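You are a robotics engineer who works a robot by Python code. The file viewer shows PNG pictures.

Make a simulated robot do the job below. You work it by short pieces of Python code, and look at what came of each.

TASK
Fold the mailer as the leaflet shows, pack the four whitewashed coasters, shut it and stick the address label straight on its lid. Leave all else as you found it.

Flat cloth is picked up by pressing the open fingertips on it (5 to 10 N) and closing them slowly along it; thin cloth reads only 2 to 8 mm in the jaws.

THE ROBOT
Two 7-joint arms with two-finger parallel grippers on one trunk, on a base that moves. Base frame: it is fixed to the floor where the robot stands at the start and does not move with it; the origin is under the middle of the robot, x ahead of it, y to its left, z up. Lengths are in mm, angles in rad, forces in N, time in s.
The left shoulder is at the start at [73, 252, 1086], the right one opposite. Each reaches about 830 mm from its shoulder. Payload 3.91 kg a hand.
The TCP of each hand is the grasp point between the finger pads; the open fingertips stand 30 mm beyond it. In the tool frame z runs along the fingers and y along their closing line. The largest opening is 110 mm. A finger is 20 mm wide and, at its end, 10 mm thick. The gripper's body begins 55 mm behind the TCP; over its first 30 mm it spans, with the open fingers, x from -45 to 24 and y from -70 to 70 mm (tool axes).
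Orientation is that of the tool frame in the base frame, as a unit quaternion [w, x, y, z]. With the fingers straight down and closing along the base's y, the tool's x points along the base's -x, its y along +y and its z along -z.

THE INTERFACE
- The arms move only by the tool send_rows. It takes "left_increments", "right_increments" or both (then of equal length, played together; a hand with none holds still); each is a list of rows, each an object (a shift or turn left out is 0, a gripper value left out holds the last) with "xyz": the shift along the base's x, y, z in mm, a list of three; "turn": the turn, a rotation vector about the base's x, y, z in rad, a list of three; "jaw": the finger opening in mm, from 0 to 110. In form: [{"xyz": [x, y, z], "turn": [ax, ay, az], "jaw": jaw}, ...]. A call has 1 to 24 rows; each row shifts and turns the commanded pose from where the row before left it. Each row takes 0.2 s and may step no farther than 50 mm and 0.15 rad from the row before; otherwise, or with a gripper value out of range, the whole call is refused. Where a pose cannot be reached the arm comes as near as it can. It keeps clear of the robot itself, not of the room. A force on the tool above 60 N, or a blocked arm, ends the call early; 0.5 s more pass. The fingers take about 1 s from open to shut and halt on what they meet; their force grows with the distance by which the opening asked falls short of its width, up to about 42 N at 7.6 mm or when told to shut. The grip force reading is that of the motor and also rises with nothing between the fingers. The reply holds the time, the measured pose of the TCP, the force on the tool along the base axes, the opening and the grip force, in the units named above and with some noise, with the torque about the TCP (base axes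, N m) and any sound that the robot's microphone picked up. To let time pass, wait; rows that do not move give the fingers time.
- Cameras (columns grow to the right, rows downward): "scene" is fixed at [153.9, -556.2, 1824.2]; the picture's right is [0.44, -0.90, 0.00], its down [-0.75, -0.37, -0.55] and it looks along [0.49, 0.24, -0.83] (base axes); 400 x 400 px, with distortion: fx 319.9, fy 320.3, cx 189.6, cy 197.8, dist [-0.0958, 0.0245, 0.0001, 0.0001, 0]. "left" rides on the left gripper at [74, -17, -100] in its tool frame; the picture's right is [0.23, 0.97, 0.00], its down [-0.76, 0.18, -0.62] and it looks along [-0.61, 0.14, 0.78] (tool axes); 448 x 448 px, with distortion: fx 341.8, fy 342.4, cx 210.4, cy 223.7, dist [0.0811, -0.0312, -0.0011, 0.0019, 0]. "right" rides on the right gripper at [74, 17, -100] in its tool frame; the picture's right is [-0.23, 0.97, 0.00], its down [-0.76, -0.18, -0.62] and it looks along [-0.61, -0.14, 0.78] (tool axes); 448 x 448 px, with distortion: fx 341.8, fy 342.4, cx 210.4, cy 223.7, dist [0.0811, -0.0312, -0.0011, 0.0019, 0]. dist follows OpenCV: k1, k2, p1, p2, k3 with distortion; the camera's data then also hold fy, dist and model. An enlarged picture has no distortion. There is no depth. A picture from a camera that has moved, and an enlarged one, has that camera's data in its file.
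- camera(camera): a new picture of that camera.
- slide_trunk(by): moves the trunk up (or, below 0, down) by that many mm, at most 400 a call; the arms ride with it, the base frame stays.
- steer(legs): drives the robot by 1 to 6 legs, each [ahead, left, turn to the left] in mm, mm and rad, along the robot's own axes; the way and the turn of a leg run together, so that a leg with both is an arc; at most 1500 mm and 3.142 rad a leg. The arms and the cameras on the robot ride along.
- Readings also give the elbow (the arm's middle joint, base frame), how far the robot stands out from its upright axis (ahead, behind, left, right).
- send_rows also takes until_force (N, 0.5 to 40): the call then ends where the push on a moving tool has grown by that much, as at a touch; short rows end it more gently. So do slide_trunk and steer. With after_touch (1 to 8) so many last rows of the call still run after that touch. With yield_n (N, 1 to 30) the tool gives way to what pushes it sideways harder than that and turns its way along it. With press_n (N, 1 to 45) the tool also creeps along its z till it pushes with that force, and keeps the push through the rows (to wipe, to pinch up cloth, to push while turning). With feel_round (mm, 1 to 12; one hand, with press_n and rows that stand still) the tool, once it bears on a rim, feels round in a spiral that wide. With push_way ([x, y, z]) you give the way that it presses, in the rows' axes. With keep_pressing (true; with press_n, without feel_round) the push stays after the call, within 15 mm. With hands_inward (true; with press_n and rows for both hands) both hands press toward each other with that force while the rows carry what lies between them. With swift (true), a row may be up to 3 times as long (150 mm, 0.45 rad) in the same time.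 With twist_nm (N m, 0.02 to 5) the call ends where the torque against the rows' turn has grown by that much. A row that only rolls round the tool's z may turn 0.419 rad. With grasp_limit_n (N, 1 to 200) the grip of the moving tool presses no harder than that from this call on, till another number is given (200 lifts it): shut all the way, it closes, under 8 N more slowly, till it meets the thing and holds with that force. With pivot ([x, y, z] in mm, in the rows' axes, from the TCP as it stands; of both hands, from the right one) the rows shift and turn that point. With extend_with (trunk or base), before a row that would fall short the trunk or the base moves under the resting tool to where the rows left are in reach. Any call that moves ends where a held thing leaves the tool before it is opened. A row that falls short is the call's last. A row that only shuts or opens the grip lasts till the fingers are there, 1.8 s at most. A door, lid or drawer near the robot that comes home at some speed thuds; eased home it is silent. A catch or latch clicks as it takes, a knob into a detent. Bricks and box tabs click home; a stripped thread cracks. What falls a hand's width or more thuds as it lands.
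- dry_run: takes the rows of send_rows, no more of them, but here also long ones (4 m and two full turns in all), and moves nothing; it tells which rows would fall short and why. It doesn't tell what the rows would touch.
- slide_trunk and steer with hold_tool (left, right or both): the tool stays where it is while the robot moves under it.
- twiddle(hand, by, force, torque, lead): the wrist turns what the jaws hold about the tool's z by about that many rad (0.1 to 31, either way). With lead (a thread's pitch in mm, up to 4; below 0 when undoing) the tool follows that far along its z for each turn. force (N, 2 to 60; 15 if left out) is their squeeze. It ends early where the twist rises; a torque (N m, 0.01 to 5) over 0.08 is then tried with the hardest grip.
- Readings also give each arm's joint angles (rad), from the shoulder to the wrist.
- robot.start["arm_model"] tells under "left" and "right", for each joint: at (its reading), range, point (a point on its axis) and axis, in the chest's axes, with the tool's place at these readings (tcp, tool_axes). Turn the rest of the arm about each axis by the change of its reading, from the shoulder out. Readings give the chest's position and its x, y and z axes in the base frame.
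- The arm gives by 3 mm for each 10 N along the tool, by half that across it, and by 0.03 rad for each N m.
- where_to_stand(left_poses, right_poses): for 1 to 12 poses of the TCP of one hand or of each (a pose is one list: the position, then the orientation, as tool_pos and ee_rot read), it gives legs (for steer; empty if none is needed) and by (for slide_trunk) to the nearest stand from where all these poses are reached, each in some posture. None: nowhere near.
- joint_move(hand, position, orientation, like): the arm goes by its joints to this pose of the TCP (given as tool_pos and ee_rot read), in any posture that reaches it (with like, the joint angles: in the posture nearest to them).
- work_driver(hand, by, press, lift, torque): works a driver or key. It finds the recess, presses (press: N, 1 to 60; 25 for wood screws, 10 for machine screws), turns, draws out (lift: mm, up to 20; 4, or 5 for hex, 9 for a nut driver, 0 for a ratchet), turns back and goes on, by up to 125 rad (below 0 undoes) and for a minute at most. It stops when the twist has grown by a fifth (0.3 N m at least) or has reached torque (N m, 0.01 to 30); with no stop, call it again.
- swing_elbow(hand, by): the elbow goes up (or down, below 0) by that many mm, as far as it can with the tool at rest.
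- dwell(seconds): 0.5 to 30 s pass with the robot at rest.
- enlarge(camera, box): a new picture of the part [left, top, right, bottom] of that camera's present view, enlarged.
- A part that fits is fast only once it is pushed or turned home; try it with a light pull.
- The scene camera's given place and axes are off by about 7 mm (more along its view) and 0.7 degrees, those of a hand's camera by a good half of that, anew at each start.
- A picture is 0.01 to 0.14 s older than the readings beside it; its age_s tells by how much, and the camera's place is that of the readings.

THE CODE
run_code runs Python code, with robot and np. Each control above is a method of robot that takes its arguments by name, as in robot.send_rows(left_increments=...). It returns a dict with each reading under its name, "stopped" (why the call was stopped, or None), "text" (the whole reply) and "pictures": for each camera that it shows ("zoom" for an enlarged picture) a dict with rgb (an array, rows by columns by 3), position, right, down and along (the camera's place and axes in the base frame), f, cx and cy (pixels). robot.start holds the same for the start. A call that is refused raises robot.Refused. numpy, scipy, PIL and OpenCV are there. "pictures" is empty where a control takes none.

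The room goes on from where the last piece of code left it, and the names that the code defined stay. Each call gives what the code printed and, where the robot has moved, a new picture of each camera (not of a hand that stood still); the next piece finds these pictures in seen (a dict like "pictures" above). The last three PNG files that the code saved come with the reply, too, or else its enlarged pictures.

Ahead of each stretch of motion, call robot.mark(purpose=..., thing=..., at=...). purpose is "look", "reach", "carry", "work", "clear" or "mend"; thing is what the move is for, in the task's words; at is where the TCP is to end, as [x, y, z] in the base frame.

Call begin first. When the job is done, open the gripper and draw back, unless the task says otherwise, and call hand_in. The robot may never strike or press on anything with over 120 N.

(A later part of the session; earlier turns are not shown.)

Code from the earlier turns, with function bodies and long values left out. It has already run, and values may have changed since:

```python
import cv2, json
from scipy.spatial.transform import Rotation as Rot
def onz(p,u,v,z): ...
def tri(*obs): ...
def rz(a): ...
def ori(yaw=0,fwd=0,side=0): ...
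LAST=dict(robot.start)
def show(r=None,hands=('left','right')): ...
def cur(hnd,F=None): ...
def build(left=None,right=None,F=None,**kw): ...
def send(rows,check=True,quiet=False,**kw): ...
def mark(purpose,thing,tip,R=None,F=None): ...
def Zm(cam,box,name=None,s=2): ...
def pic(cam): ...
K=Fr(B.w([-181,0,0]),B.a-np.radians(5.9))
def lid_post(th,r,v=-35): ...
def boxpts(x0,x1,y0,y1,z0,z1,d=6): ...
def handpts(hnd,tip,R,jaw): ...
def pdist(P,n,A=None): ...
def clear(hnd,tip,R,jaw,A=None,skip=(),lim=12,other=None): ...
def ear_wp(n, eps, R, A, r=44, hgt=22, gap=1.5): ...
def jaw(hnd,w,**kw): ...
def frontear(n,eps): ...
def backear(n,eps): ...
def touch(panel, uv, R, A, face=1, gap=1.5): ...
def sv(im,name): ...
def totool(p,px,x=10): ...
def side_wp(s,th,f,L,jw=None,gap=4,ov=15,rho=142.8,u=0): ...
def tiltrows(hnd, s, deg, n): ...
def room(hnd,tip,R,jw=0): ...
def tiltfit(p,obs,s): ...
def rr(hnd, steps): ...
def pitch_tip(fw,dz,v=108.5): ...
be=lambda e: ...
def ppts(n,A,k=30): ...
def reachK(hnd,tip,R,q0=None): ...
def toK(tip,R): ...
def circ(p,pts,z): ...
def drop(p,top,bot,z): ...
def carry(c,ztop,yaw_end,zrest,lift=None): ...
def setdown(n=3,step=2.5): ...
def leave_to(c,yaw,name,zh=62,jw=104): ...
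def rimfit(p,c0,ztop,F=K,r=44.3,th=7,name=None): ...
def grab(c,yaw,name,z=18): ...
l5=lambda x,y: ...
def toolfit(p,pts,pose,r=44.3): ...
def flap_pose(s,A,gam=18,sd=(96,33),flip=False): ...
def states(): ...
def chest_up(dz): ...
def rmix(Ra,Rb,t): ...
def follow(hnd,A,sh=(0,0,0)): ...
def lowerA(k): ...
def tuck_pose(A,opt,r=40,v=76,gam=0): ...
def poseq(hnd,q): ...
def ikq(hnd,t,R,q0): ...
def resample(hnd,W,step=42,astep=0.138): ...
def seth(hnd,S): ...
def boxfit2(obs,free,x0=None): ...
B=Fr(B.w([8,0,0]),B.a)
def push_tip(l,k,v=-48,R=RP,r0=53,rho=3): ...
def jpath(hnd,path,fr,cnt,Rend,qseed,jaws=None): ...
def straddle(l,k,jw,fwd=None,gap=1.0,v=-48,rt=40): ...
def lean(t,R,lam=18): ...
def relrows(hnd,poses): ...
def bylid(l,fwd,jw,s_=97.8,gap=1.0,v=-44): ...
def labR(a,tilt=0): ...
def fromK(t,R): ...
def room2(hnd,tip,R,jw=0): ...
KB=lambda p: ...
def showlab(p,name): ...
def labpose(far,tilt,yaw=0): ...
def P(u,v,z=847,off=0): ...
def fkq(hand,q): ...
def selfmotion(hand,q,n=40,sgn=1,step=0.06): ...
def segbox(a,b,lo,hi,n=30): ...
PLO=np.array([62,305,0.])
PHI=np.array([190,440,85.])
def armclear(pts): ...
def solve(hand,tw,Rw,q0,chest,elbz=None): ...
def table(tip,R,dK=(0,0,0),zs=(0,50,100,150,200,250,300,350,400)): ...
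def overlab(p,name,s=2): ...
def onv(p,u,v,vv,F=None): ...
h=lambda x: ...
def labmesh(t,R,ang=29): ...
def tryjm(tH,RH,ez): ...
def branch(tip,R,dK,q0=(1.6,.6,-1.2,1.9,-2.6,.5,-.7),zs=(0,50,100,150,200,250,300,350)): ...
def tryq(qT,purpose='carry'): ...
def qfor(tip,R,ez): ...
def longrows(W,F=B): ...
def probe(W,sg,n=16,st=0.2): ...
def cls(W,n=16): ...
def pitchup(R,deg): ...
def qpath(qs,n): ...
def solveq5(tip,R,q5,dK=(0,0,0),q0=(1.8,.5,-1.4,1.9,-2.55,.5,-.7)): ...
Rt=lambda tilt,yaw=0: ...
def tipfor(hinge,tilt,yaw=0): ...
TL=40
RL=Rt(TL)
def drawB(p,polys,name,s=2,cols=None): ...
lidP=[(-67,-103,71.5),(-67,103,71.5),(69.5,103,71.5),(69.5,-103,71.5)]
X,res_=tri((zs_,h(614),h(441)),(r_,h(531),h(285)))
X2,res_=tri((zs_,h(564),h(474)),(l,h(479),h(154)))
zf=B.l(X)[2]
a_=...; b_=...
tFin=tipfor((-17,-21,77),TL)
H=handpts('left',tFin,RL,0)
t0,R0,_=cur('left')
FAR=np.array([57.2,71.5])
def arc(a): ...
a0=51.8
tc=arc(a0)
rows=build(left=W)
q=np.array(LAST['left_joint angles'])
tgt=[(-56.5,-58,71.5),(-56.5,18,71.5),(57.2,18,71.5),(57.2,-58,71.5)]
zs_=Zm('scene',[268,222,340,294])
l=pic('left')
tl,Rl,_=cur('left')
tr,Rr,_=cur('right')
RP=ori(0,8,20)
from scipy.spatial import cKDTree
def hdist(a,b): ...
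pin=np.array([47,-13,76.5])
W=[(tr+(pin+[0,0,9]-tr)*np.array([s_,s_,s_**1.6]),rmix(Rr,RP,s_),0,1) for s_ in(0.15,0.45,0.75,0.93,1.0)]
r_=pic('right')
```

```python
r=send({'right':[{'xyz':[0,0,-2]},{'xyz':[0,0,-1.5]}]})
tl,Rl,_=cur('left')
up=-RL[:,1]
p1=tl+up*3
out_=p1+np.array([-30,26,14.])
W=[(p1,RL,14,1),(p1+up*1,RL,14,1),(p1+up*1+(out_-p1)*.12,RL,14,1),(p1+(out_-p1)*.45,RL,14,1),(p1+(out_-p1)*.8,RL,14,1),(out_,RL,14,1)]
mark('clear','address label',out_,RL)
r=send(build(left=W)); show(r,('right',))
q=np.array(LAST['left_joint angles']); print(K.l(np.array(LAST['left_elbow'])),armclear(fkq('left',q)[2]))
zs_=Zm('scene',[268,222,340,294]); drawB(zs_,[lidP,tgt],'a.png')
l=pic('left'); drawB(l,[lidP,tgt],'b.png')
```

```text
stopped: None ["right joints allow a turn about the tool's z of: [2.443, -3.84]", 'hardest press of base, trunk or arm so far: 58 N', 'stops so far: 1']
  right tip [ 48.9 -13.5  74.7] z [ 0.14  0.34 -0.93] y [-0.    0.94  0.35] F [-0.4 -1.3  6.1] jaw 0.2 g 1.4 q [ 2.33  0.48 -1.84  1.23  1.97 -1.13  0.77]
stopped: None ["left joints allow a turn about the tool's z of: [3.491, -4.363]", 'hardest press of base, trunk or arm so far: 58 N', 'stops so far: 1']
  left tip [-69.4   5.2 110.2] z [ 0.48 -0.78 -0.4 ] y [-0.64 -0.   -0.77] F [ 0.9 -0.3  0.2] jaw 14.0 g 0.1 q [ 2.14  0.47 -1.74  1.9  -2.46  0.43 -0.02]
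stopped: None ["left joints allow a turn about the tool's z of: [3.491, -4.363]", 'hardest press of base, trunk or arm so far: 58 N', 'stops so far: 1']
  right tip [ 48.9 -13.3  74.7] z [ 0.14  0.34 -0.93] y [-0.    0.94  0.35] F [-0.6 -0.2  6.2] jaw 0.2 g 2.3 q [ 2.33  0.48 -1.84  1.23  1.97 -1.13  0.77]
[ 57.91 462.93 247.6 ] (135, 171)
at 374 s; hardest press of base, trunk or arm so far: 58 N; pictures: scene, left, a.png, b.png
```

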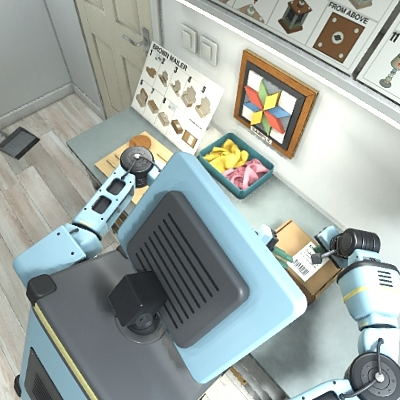

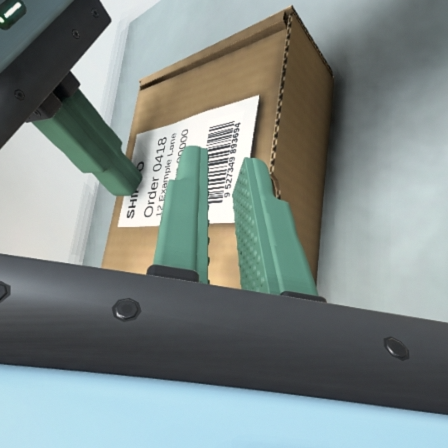

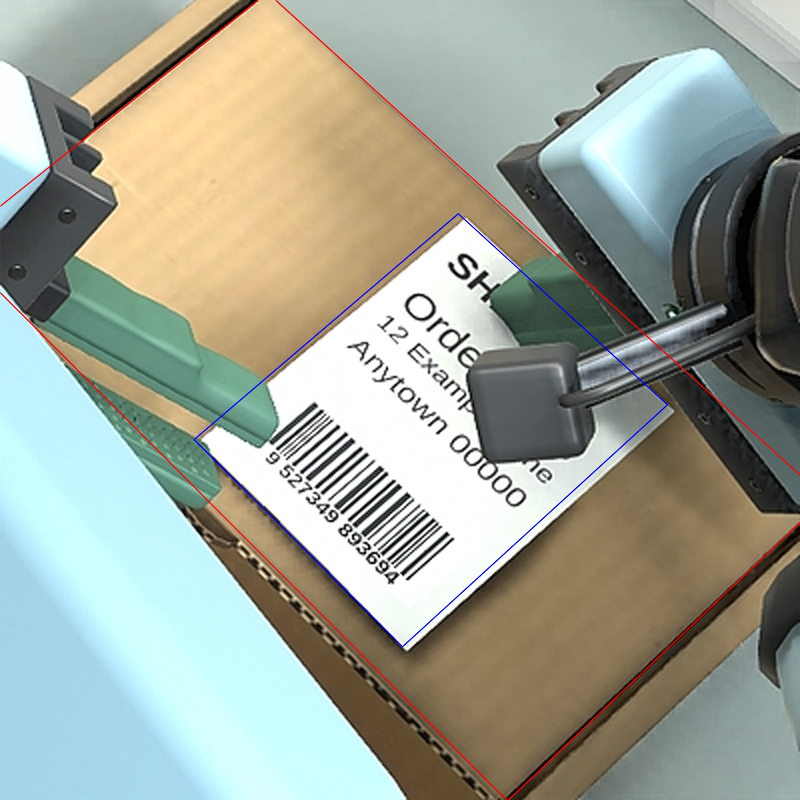

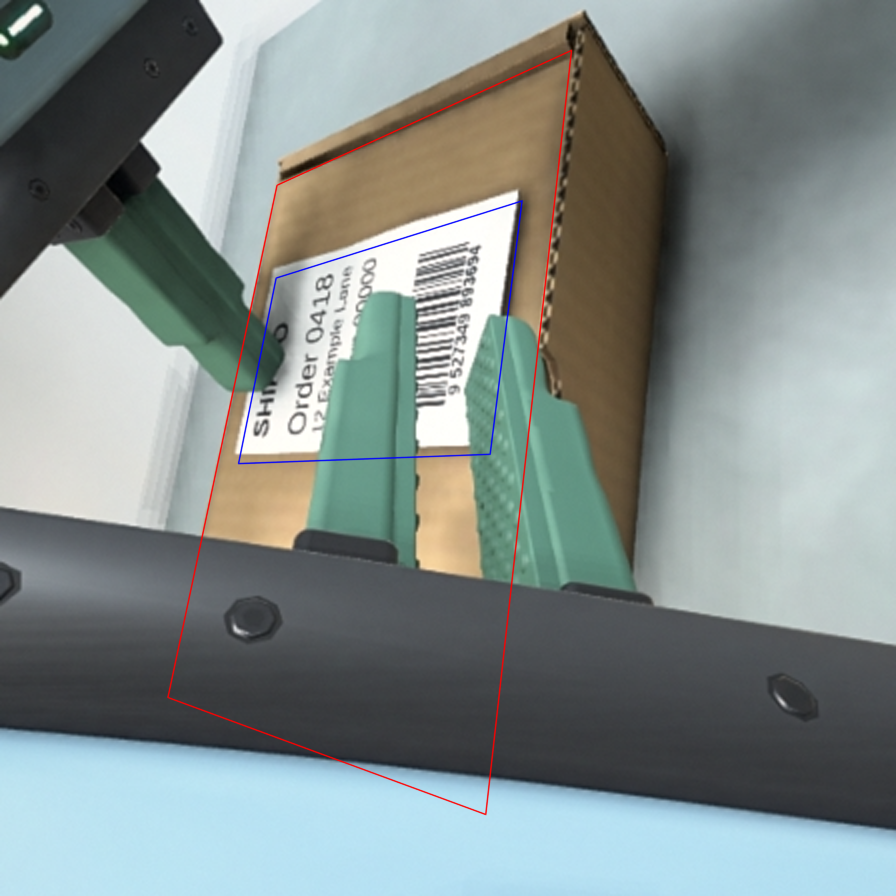

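```python
RHo=pitchup(RL,-18)
Hh=handpts('left',np.zeros(3),RHo,0); low=Hh['fing'][np.argmin(Hh['fing'][:,2])]; print(low,{k:round(v[:,2].min()) for k,v in Hh.items()})
hold=np.array([0,66,71.5])-low; print(hold)
RS=ori(0,10,0)
for u_ in(48,0,-45): print(u_,hdist(('left',hold,RHo,0),('right',np.array([u_,-22,73.]),RS,40)))
print(room2('left',hold,RHo))
tl,Rl,_=cur('left'); top=hold+[0,0,10]
W=[]
for s_ in(0.1,0.32,0.6,0.83,0.96,1.0):
    p=tl+(top-tl)*np.array([s_**1.3,s_**0.8,s_**2.2]); W.append((p,rmix(Rl,RHo,s_),14*(1-s_),1))
for w in W:
    H=handpts('left',w[0],w[1],w[2]); P_=np.vstack(list(H.values()))
    d=np.linalg.norm(np.maximum(0,np.maximum(np.array([-71,-115,0])-P_,P_-np.array([71,115,72]))),axis=1).min()
    qq,e,pts=solveq5(w[0],w[1],-2.3)
    print(np.round(w[0]),round(d,1),round(e,3),np.round(K.l(pts[3])),armclear(pts))
```

```text
[ -2.4    9.39 -10.3 ] {'fing': -10, 'body': 8, 'cam': 114, 'wrist': 82}
[ 2.4  56.61 81.8 ]
48 37
0 23
-45 18
{}
[-66.  13. 110.] 20.8 0.0 [ 57. 468. 233.] (131, 174)
[-53.  26. 109.] 21.2 0.0 [ 54. 449. 322.] (170, 183)
[-32.  39. 104.] 18.9 0.0 [ 43. 404. 389.] (190, 191)
[-13.  49.  98.] 14.4 0.0 [ 22. 338.  46.] (0, 39)
[-1. 55. 93.] 10.8 0.0 [ 28. 334.  55.] (0, 48)
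[ 2. 57. 92.] 9.5 0.0 [ 30. 333.  58.] (0, 51)
at 374 s; hardest press of base, trunk or arm so far: 58 N; pictures: none, as the robot has not moved
```

```python
def track(hand,W,q0):
    q=np.array(q0,float); out=[]; t,R,_=cur(hand)
    for w in W:
        for s_ in np.linspace(0,1,6)[1:]:
            tt=t+(np.array(w[0])-t)*s_; Rw=B.R@rmix(R,w[1],s_); tw=B.w(tt)-30*Rw[:,2]
            def res(q):
                t_,T,_=fkq(hand,q); return np.r_[(t_-tw)/300,Rot.from_matrix(T@Rw.T).as_rotvec()]
            for _ in range(4):
                r0=res(q); J=np.array([(res(q+1e-5*e)-r0)/1e-5 for e in np.eye(7)]).T
                q=q-J.T@np.linalg.solve(J@J.T+1e-4*np.eye(6),r0)
        t,R=np.array(w[0]),w[1]; out.append(q.copy())
    return out
RHo=pitchup(RL,-6)
Hh=handpts('left',np.zeros(3),RHo,0); low=Hh['fing'][np.argmin(Hh['fing'][:,2])]
hold=np.array([-5,90,71.5])-low; print(low,hold)
for u_ in(48,0,-45): print(u_,hdist(('left',hold,RHo,0),('right',np.array([u_,-22,73.]),RS,40)))
top=hold+[0,0,10]; W=[]
for s_ in(0.1,0.32,0.6,0.83,0.96,1.0):
    p=tl+(top-tl)*np.array([s_**1.3,s_**0.8,s_**2.2]); W.append((p,rmix(Rl,RHo,s_),14*(1-s_),1))
for w,qq in zip(W+[(hold,RHo,0,1)],track('left',W+[(hold,RHo,0,1)],LAST['left_joint angles'])):
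    H=handpts('left',w[0],w[1],w[2]); ds={}
    for k,P_ in H.items(): ds[k]=round(np.linalg.norm(np.maximum(0,np.maximum(np.array([-71,-115,0])-P_,P_-np.array([71,115,72]))),axis=1).min())
    pts=fkq('left',qq)[2]
    print(np.round(w[0]),ds,np.round(qq,2),np.round(K.l(pts[3])),armclear(pts))
P_=K.l(B.w(np.vstack(list(handpts('left',hold,RHo,0).values())))); print('hand to printer',np.linalg.norm(np.maximum(0,np.maximum(PLO-P_,P_-PHI)),axis=1).min(),'lowest',P_[:,2].min())
```

```text
[ -1.16   7.4  -12.  ] [-3.84 82.6  83.5 ]
48 68
0 62
-45 65
[-66.  17. 110.] {'fing': 21, 'body': 48, 'cam': 153, 'wrist': 114} [ 2.17  0.49 -1.77  1.9  -2.43  0.39 -0.04] [ 56. 470. 256.] (137, 171)
[-54.  36. 109.] {'fing': 21, 'body': 48, 'cam': 148, 'wrist': 117} [ 2.25  0.51 -1.85  1.88 -2.33  0.32 -0.09] [ 51. 477. 275.] (143, 174)
[-36.  57. 105.] {'fing': 18, 'body': 41, 'cam': 141, 'wrist': 119} [ 2.35  0.5  -1.99  1.81 -2.2   0.2  -0.16] [ 47. 474. 305.] (147, 174)
[-18.  72.  99.] {'fing': 14, 'body': 42, 'cam': 132, 'wrist': 120} [ 2.46  0.45 -2.16  1.74 -2.08  0.06 -0.19] [ 46. 461. 335.] (145, 172)
[-7. 80. 95.] {'fing': 11, 'body': 41, 'cam': 127, 'wrist': 122} [ 2.53  0.4  -2.27  1.7  -2.04 -0.03 -0.16] [ 45. 447. 352.] (142, 170)
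[-4. 83. 93.] {'fing': 10, 'body': 41, 'cam': 125, 'wrist': 122} [ 2.54  0.38 -2.3   1.68 -2.04 -0.06 -0.15] [ 45. 442. 357.] (141, 169)
[-4. 83. 83.] {'fing': 0, 'body': 36, 'cam': 116, 'wrist': 116} [ 2.5   0.4  -2.27  1.68 -2.05 -0.04 -0.18] [ 48. 446. 345.] (132, 159)
hand to printer 66.46990711947002 lowest 69.474105922219
at 374 s; hardest press of base, trunk or arm so far: 58 N; pictures: none, as the robot has not moved
```

```python
hold=np.array([-14,82,83.5]); top=hold+[0,0,8]; W=[]
for s_ in(0.1,0.32,0.6,0.83,0.96,1.0):
    p=tl+(top-tl)*np.array([s_**1.3,s_**0.8,s_**2.2]); W.append((p,rmix(Rl,RHo,s_),14*(1-s_),1))
mark('reach','mailer, to hold it still',hold,RHo)
r=send(build(left=W),quiet=True)
q=np.array(LAST['left_joint angles']); print(q,K.l(np.array(LAST['left_elbow'])),armclear(fkq('left',q)[2]))
assert armclear(fkq('left',q)[2])[0]>90
mark('work','hold the mailer still',hold,RHo)
r=send({'left':[{'xyz':[0,0,-4]} for _ in range(5)]},until_force=11); show(r,('right',))
zs_=Zm('scene',[268,222,340,294]); drawB(zs_,[lidP,tgt],'a.png')
```

```text
[ 2.5   0.43 -2.24  1.73 -2.06  0.   -0.18] [ 44.44 456.77 347.8 ] (137, 166)
stopped: None ["left joints allow a turn about the tool's z of: [3.491, -4.014]", 'hardest press of base, trunk or arm so far: 58 N', 'stops so far: 1']
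  left tip [-14.6  83.9  78.7] z [ 0.46 -0.74 -0.49] y [-0.68  0.06 -0.73] F [-1.8 -0.3  9.9] jaw 0.3 g 14.0 q [ 2.43  0.46 -2.18  1.72 -2.1   0.03 -0.22]
stopped: None ["left joints allow a turn about the tool's z of: [3.491, -4.014]", 'hardest press of base, trunk or arm so far: 58 N', 'stops so far: 1']
  right tip [ 48.8 -13.4  74.3] z [ 0.14  0.34 -0.93] y [-0.    0.94  0.34] F [ 1.8 -1.5  4.5] jaw 0.2 g 2.0 q [ 2.32  0.47 -1.83  1.23  1.95 -1.13  0.77]
at 377 s; hardest press of base, trunk or arm so far: 58 N; pictures: scene, left, a.png
```

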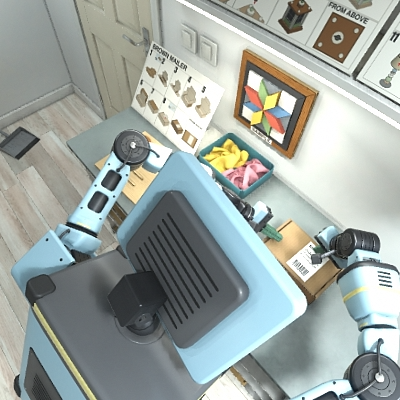

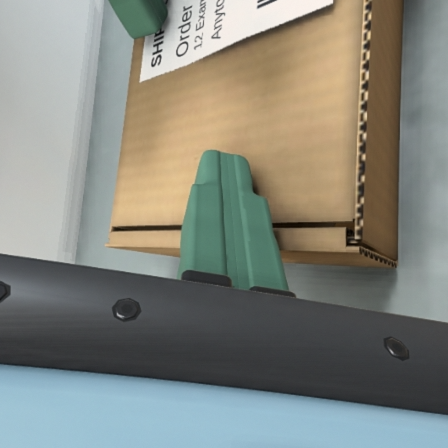

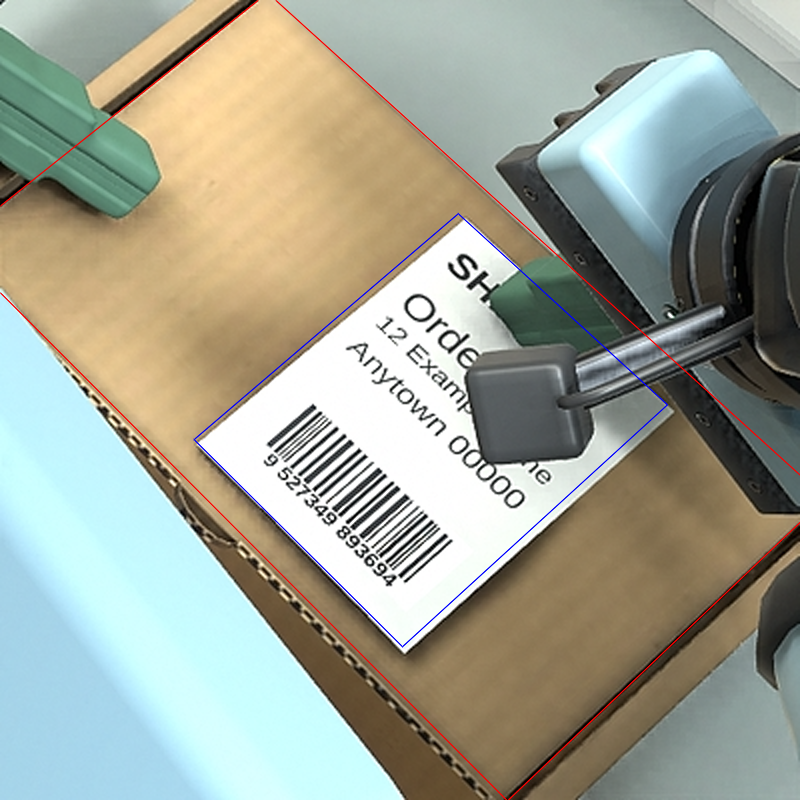

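```python
tr,Rr,_=cur('right'); RS=ori(0,6,0)
end=np.array([-41,-22,tr[2]-5.0])
ss=[0.03,0.09,0.17,0.26,0.35,0.44,0.53,0.62,0.71,0.8,0.88,0.95,0.99,1.0]
rows=[];pt_,pR=tr,Rr
for s_ in ss:
    tt=tr+(end-tr)*s_; RR=rmix(Rr,RS,s_)
    d=(tt-30*RR[:,2])-(pt_-30*pR[:,2]); rv=Rot.from_matrix(RR@pR.T).as_rotvec()
    rows.append({'xyz':[float(x) for x in B.R@d],'turn':[float(x) for x in B.R@rv]}); pt_,pR=tt,RR
mark('work','smooth the address label on',end,RS)
r=send({'right':rows},press_n=4.5); show(r,('left',))
zs_=Zm('scene',[268,222,340,294]); drawB(zs_,[lidP,tgt],'a.png')
l=pic('left'); drawB(l,[lidP,tgt],'b.png')
r_=pic('right'); drawB(r_,[lidP,tgt],'c.png')
```

```text
stopped: None ["right joints allow a turn about the tool's z of: [1.92, -4.014]", 'hardest press of base, trunk or arm so far: 58 N', 'stops so far: 1']
  right tip [-39.5 -21.3  71.6] z [ 0.11  0.   -0.99] y [0. 1. 0.] F [2.3 1.4 6.2] jaw 0.2 g 1.7 q [ 2.46  0.44 -1.95  1.56  1.8  -1.31  1.12]
stopped: None ["right joints allow a turn about the tool's z of: [1.92, -4.014]", 'hardest press of base, trunk or arm so far: 58 N', 'stops so far: 1']
  left tip [-15.1  83.   77.7] z [ 0.45 -0.74 -0.49] y [-0.68  0.07 -0.73] F [-4.3 -0.6  8.9] jaw 0.3 g 14.5 q [ 2.43  0.46 -2.19  1.72 -2.1   0.03 -0.21]
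at 381 s; hardest press of base, trunk or arm so far: 58 N; pictures: scene, right, a.png, b.png, c.png
```

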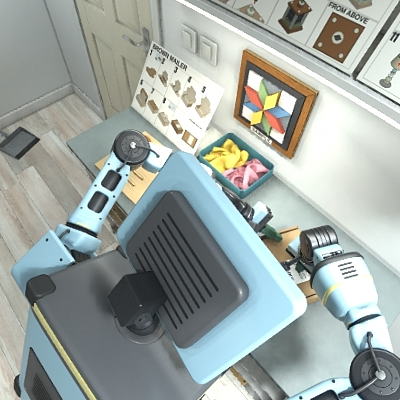

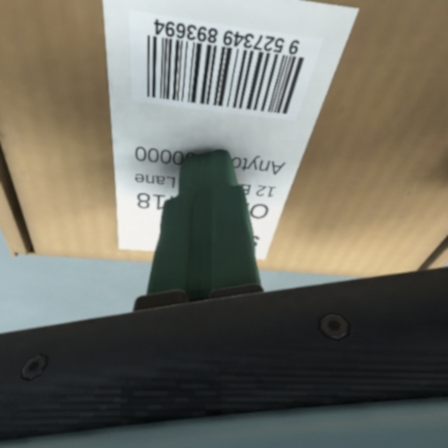

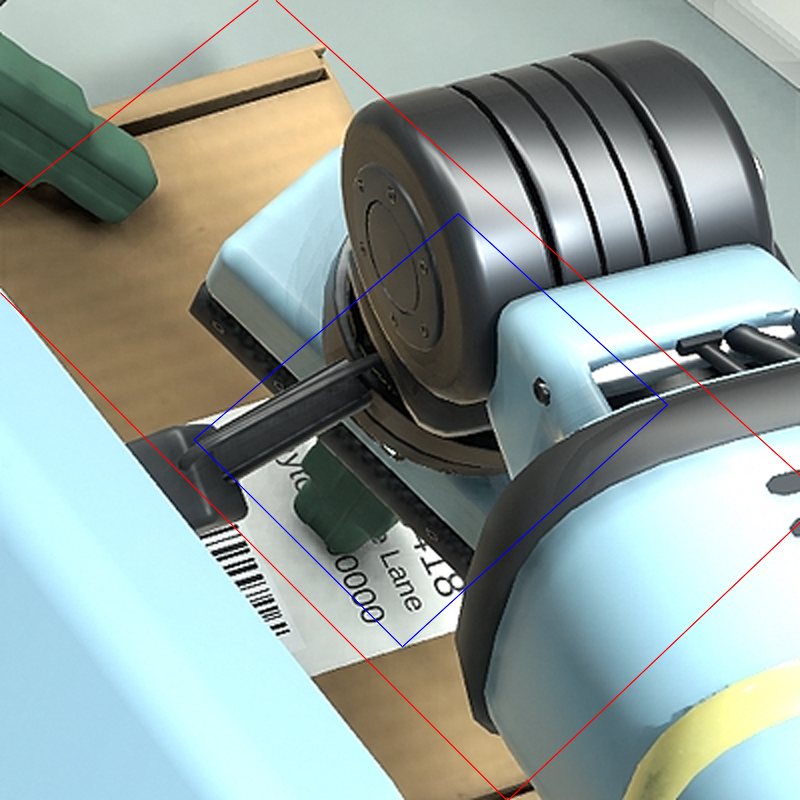

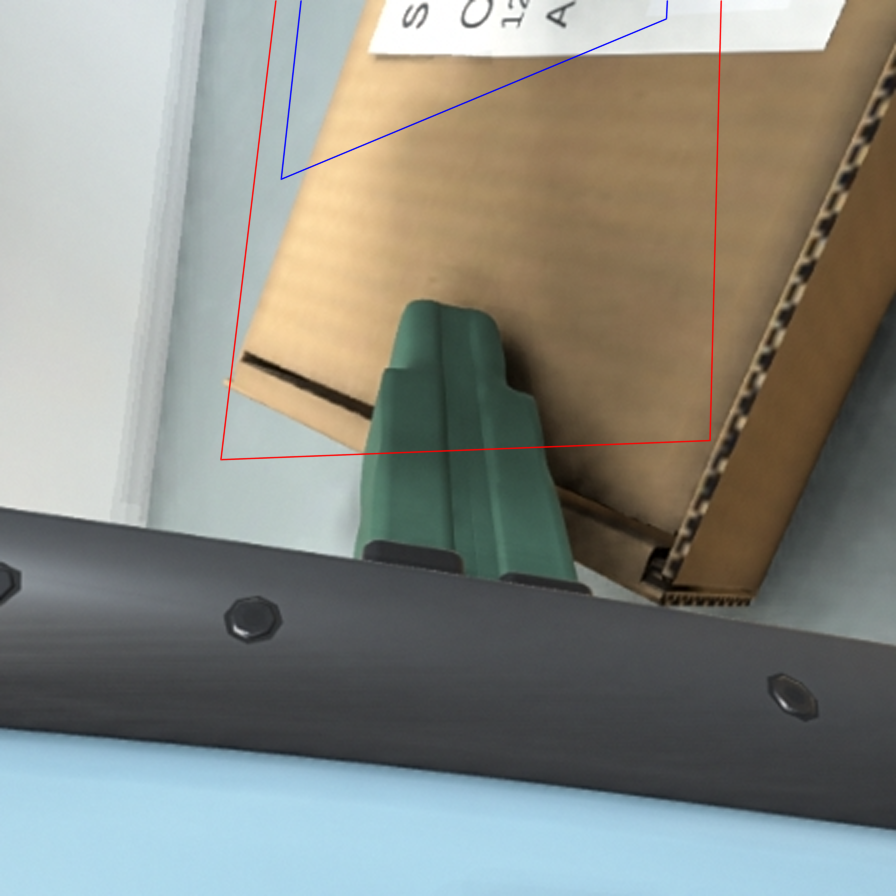

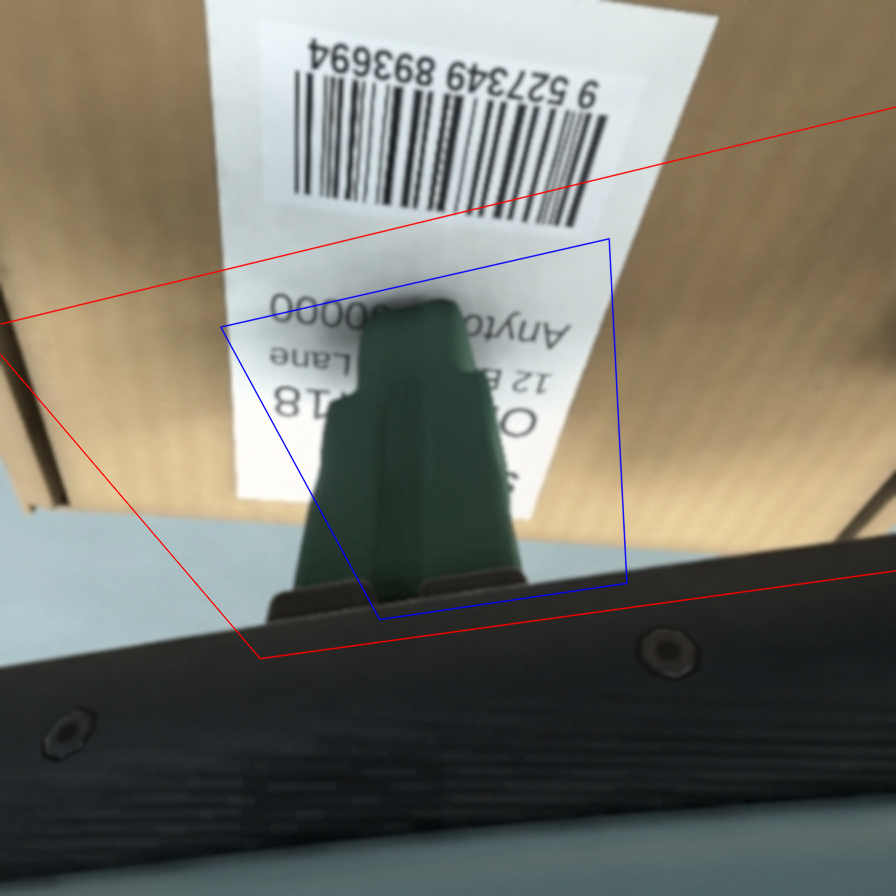

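```python
def Kp(p,px,z): return K.l(onz(p,h(px[0]),h(px[1]),840+z))
obs={'lab nearL (r)':Kp(r_,(718,16),69.5),'lab farR':Kp(r_,(237,497),71.3),'lab farL (r)':Kp(r_,(531,518),71.3),'lab right edge':Kp(r_,(207,4),69.5),
     'lab farL (l)':Kp(l,(369,53),71.3),'lab nearL (l)':Kp(l,(825,49),69.5),'lid BL (l)':Kp(l,(246,352),71.5),'lid BR (r)':Kp(r_,(68,503),71.5),'lid BL (s)':Kp(zs_,(329,78),71.5)}
for k,v in obs.items(): print(k,np.round(v,1))
ang=lambda a,b: np.degrees(np.arctan2((a-b)[1],(a-b)[0]))
print('label left edge',ang(obs['lab farL (r)'],obs['lab nearL (r)']),ang(obs['lab farL (l)'],obs['lab nearL (l)']),'right edge',ang(obs['lab farR'],obs['lab right edge']))
print('lid back',ang(obs['lid BL (l)'],obs['lid BR (r)'])-90, np.linalg.norm(obs['lid BL (l)']-obs['lid BR (r)']))
```

```text
lab nearL (r) [218.6  21.6  69.5]
lab farR [291.9 -93.5  71.3]
lab farL (r) [323.2 -23.8  71.3]
lab right edge [195.7 -48.8  69.5]
lab farL (l) [328.3 -28.5  71.3]
lab nearL (l) [222.1  21.6  69.5]
lid BL (l) [370.7  50.4  71.5]
lid BR (r) [ 280.9 -133.6   71.5]
lid BL (s) [368.5  51.   71.5]
label left edge -23.447758156930387 -25.2436885298593 right edge -24.940553692492433
lid back -25.999182348476396 204.69911041220237
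['R', 'a', 'd', 'l', 'o', 'w'] (s, o, ang)
at 381 s; hardest press of base, trunk or arm so far: 58 N; pictures: none, as the robot has not moved
```

```python
ca,sa=np.cos(np.radians(-24.8)),np.sin(np.radians(-24.8))
def LB(u,v,z): return B.l(K.w(np.array([257.3+ca*u-sa*v,-36.3+sa*u+ca*v,z])))
RU=ori(0,1,0); tl,Rl,_=cur('left')
print([hdist(('left',tl,Rl,0),('right',LB(u_,0,75),RU,0)) for u_ in(-13,-30,-45,46)])
def dab(u_,dz,lift=10,n=2):
    tr,Rr,_=cur('right'); e=LB(u_,0,tr[2]+dz); d=e-tr
    if n==2: prof=[(0.05,lift*.7),(0.5,lift),(0.97,lift*.65),(1,lift*.15),(1,0),(1,0)]
    else: prof=[(0.02,lift*.6),(0.2,lift*1.2),(0.5,lift*1.4),(0.8,lift*1.2),(0.98,lift*.7),(1,lift*.15),(1,0),(1,0)]
    rows=[];pt_,pR=tr,Rr
    for s_,hh_ in prof:
        tt=tr+d*s_+np.array([0,0,hh_]); RR=rmix(Rr,RU,s_)
        dd=(tt-30*RR[:,2])-(pt_-30*pR[:,2]); rv=Rot.from_matrix(RR@pR.T).as_rotvec()
        rows.append({'xyz':[float(x) for x in B.R@dd],'turn':[float(x) for x in B.R@rv]}); pt_,pR=tt,RR
    mark('work','press the address label on',e,RU)
    r=send({'right':rows}); return LAST['right_contact_force'][2]
F_=dab(-13,-1.8)
for u_ in(-30,-45):
    F_=dab(u_,float(np.clip((F_-8)*0.45,-2,2)))
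show(LAST,('left',)) if False else None
zs_=Zm('scene',[262,222,342,302],'a.png')
r_=pic('right'); sv(cv2.resize(r_['rgb'],None,fx=2,fy=2,interpolation=cv2.INTER_CUBIC),'c.png')
l=pic('left'); sv(cv2.resize(l['rgb'],None,fx=2,fy=2,interpolation=cv2.INTER_CUBIC),'b.png')
```

```text
[63, 55, 48, 87]
stopped: None ["right joints allow a turn about the tool's z of: [2.094, -4.014]", 'hardest press of base, trunk or arm so far: 58 N', 'stops so far: 1']
  right tip [-59.3 -14.5  69.9] z [ 0.01 -0.   -1.  ] y [ 0.  1. -0.] F [ 0.3 -0.9  6.4] jaw 0.2 g 2.1 q [ 2.44  0.43 -1.92  1.53  1.88 -1.38  1.1 ]
stopped: None ["right joints allow a turn about the tool's z of: [1.92, -4.189]", 'hardest press of base, trunk or arm so far: 58 N', 'stops so far: 1']
  right tip [-73.5 -13.1  69.1] z [ 0.02  0.   -1.  ] y [0. 1. 0.] F [ 0.2 -1.9  7. ] jaw 0.2 g 2.2 q [ 2.45  0.45 -1.92  1.61  1.86 -1.37  1.15]
stopped: None ["right joints allow a turn about the tool's z of: [2.094, -4.189]", 'hardest press of base, trunk or arm so far: 58 N', 'stops so far: 1']
  right tip [-87.4  -2.6  69.1] z [ 0.01  0.   -1.  ] y [0. 1. 0.] F [-2.5 -2.   7.1] jaw 0.2 g 2.0 q [ 2.46  0.43 -1.92  1.65  1.87 -1.35  1.2 ]
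at 385 s; hardest press of base, trunk or arm so far: 58 N; pictures: scene, right, a.png, c.png, b.png
```

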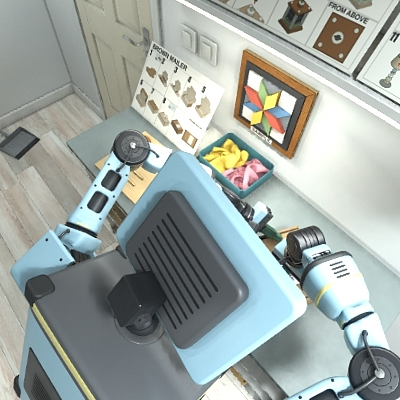

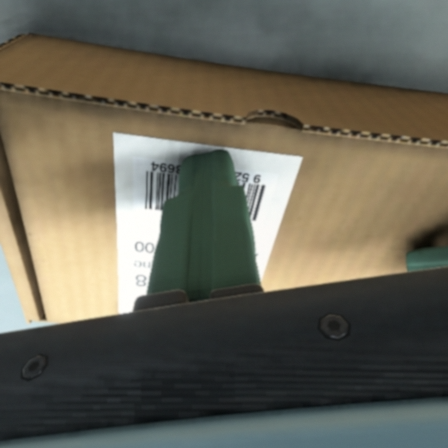

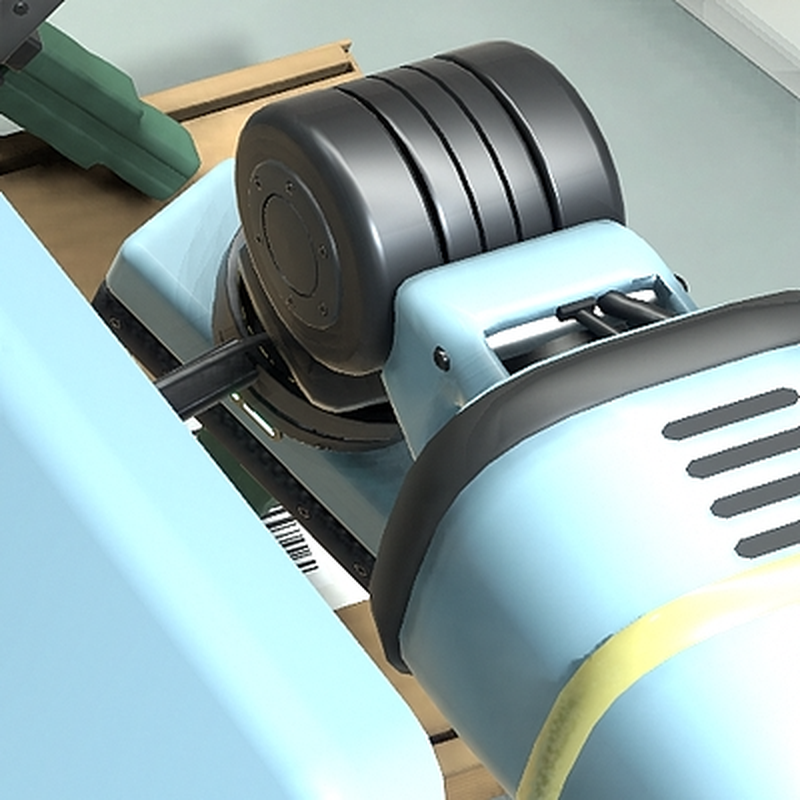

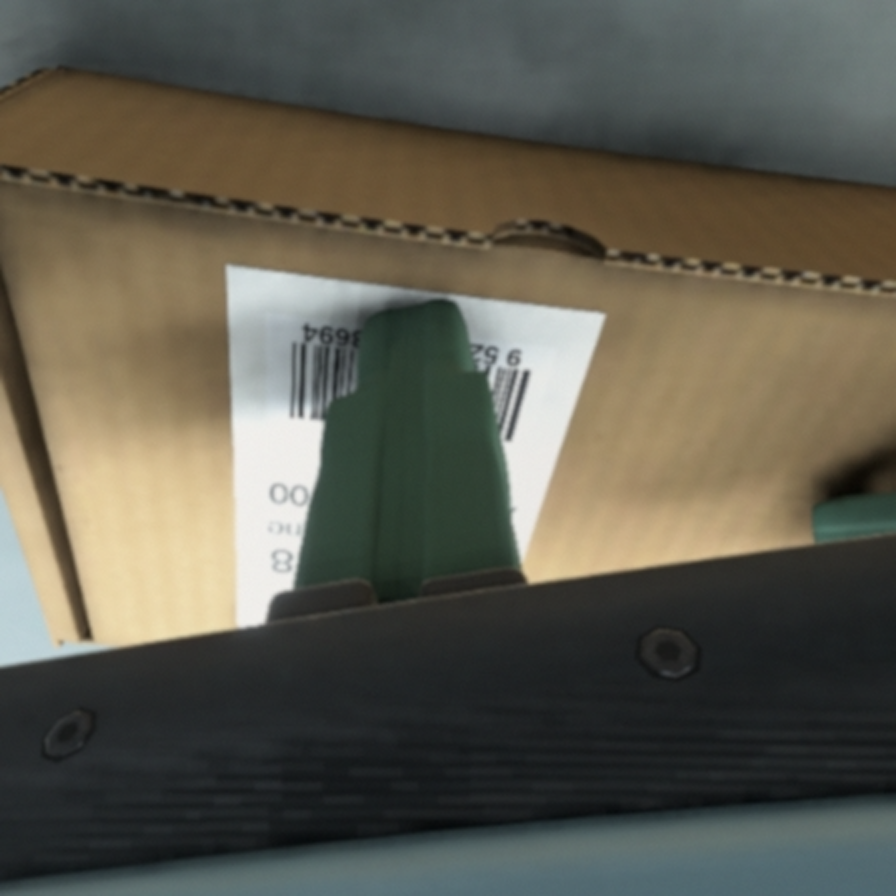

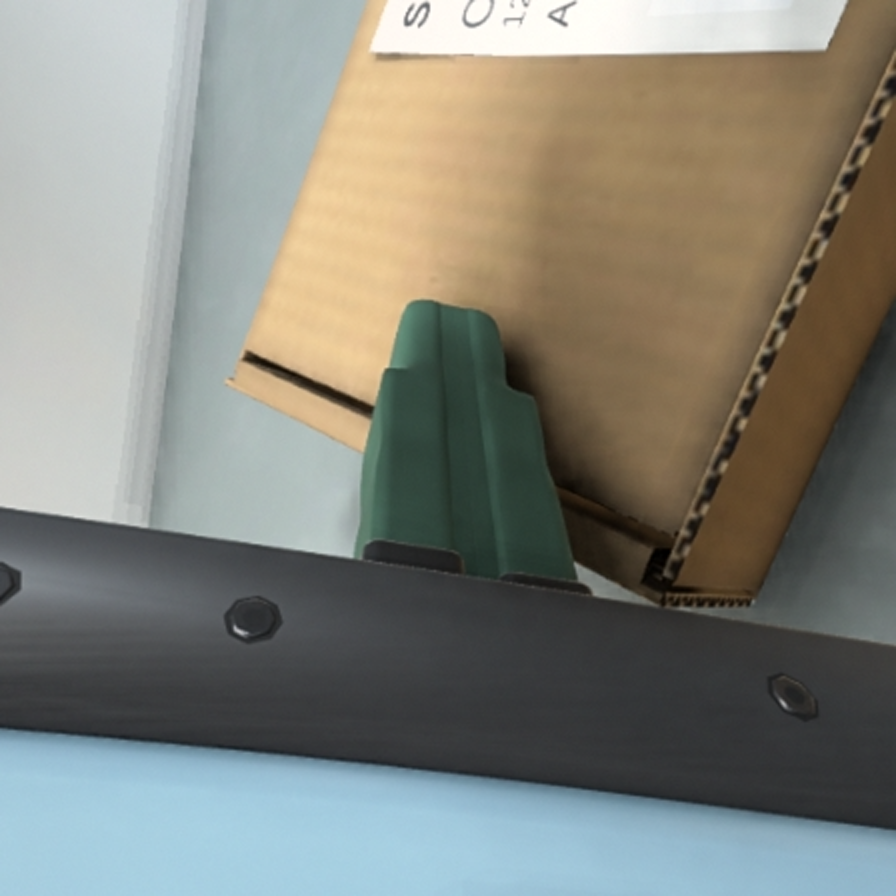

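```python
zl0=Zm('left',[170,0,290,120],'a.png')
F_=LAST['right_contact_force'][2]
F_=dab(10,0.6,n=3)
for u_ in(28,46):
    F_=dab(u_,float(np.clip((F_-8.5)*0.45,-2,2))+0.4)
zl1=Zm('left',[170,0,290,120],'b.png')
r_=pic('right'); sv(cv2.resize(r_['rgb'],None,fx=2,fy=2,interpolation=cv2.INTER_CUBIC),'c.png')
```

```text
stopped: None ["right joints allow a turn about the tool's z of: [2.269, -4.014]", 'hardest press of base, trunk or arm so far: 58 N', 'stops so far: 1']
  right tip [-35.5 -25.6  69.9] z [ 0.02 -0.01 -1.  ] y [-0.01  1.   -0.01] F [-3.6 -3.1  7.7] jaw 0.2 g 2.0 q [ 2.43  0.42 -1.93  1.44  1.87 -1.38  1.02]
stopped: None ["right joints allow a turn about the tool's z of: [2.094, -4.014]", 'hardest press of base, trunk or arm so far: 58 N', 'stops so far: 1']
  right tip [-20.  -29.3  70.5] z [ 0.02  0.   -1.  ] y [-0.  1.  0.] F [-1.6  0.8 10.6] jaw 0.2 g 2.1 q [ 2.41  0.41 -1.92  1.37  1.88 -1.4   0.96]
stopped: None ["right joints allow a turn about the tool's z of: [2.269, -3.84]", 'hardest press of base, trunk or arm so far: 58 N', 'stops so far: 1']
  right tip [ -3.7 -38.2  72.4] z [ 0.02  0.01 -1.  ] y [-0.    1.    0.01] F [-2.8  3.8 10.3] jaw 0.2 g 1.5 q [ 2.39  0.4  -1.91  1.3   1.87 -1.42  0.9 ]
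at 389 s; hardest press of base, trunk or arm so far: 58 N; pictures: scene, right, a.png, b.png, c.png
```

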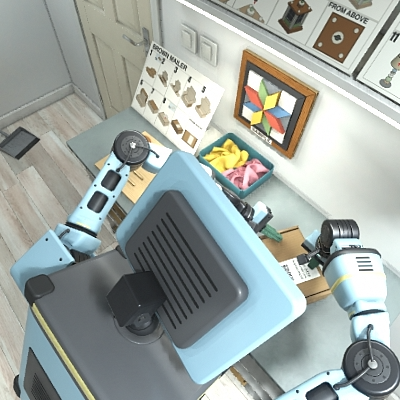

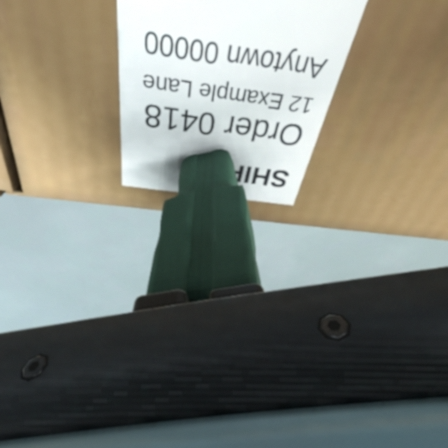

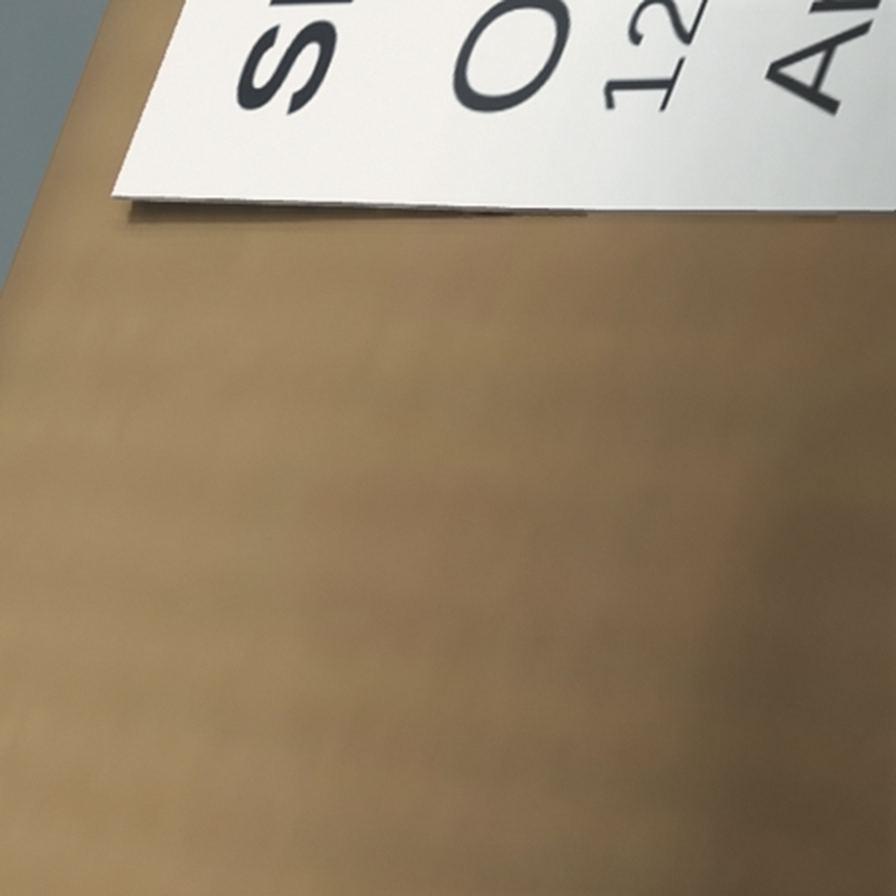

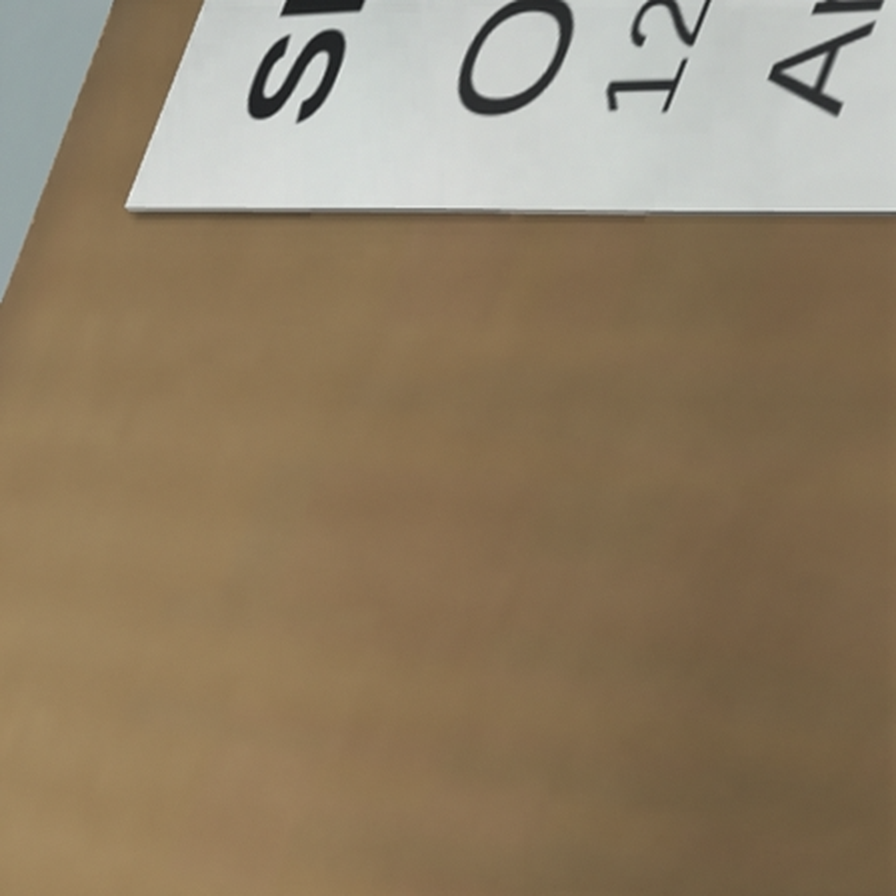

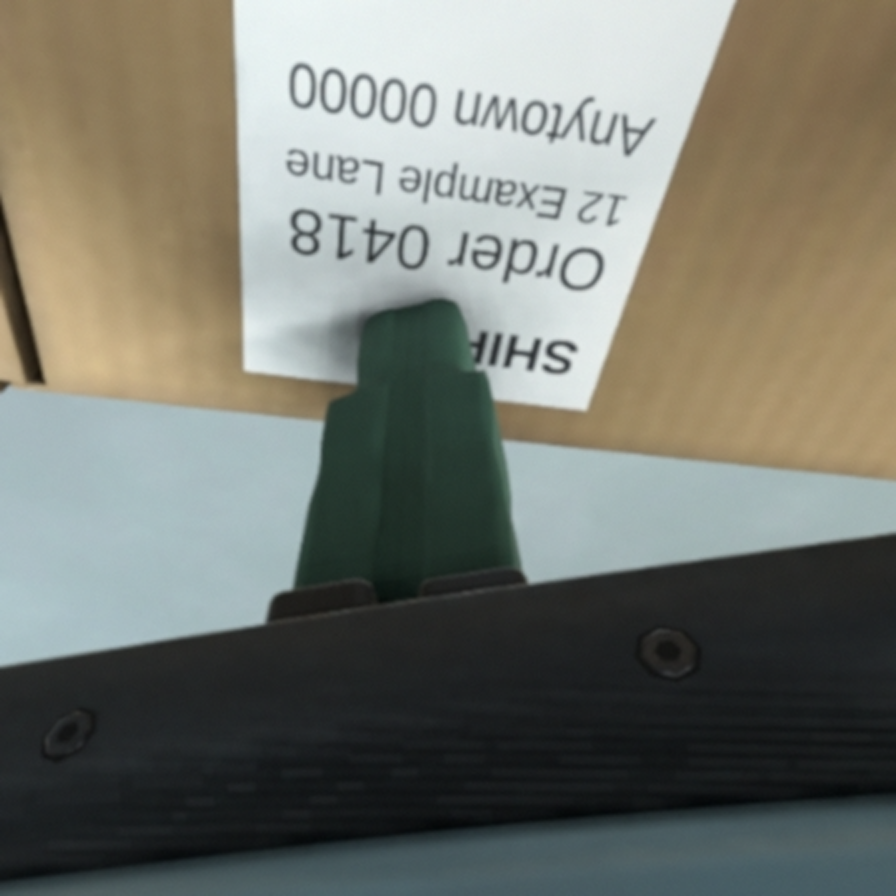

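```python
tr,Rr,_=cur('right'); e=tr+np.array([4,-8,32.])
W=[(tr+np.array([0,0,7.]),Rr,0,1),(tr+np.array([1,-3,20.]),Rr,0,1),(tr+np.array([3,-7,29.]),Rr,0,1),(e,Rr,0,1)]
mark('clear','address label',e,Rr)
r=send(build(right=W)); show(r,('left',))
zl2=Zm('left',[170,0,290,120],'a.png')
zl3=Zm('left',[318,0,448,130],'b.png')
zs_=Zm('scene',[268,232,334,298],'c.png')
```

```text
stopped: None ["right joints allow a turn about the tool's z of: [2.269, -3.84]", 'hardest press of base, trunk or arm so far: 58 N', 'stops so far: 1']
  right tip [  3.4 -47.4  99.2] z [ 0.01  0.   -1.  ] y [0. 1. 0.] F [-0.4 -0.8 -0.1] jaw 0.2 g 2.3 q [ 2.43  0.4  -1.91  1.25  1.91 -1.46  0.86]
stopped: None ["right joints allow a turn about the tool's z of: [2.269, -3.84]", 'hardest press of base, trunk or arm so far: 58 N', 'stops so far: 1']
  left tip [-14.1  82.6  78.4] z [ 0.46 -0.74 -0.49] y [-0.68  0.07 -0.73] F [-2.8  0.2  9.5] jaw 0.3 g 13.6 q [ 2.42  0.46 -2.18  1.72 -2.1   0.04 -0.22]
at 391 s; hardest press of base, trunk or arm so far: 58 N; pictures: scene, right, a.png, b.png, c.png
```

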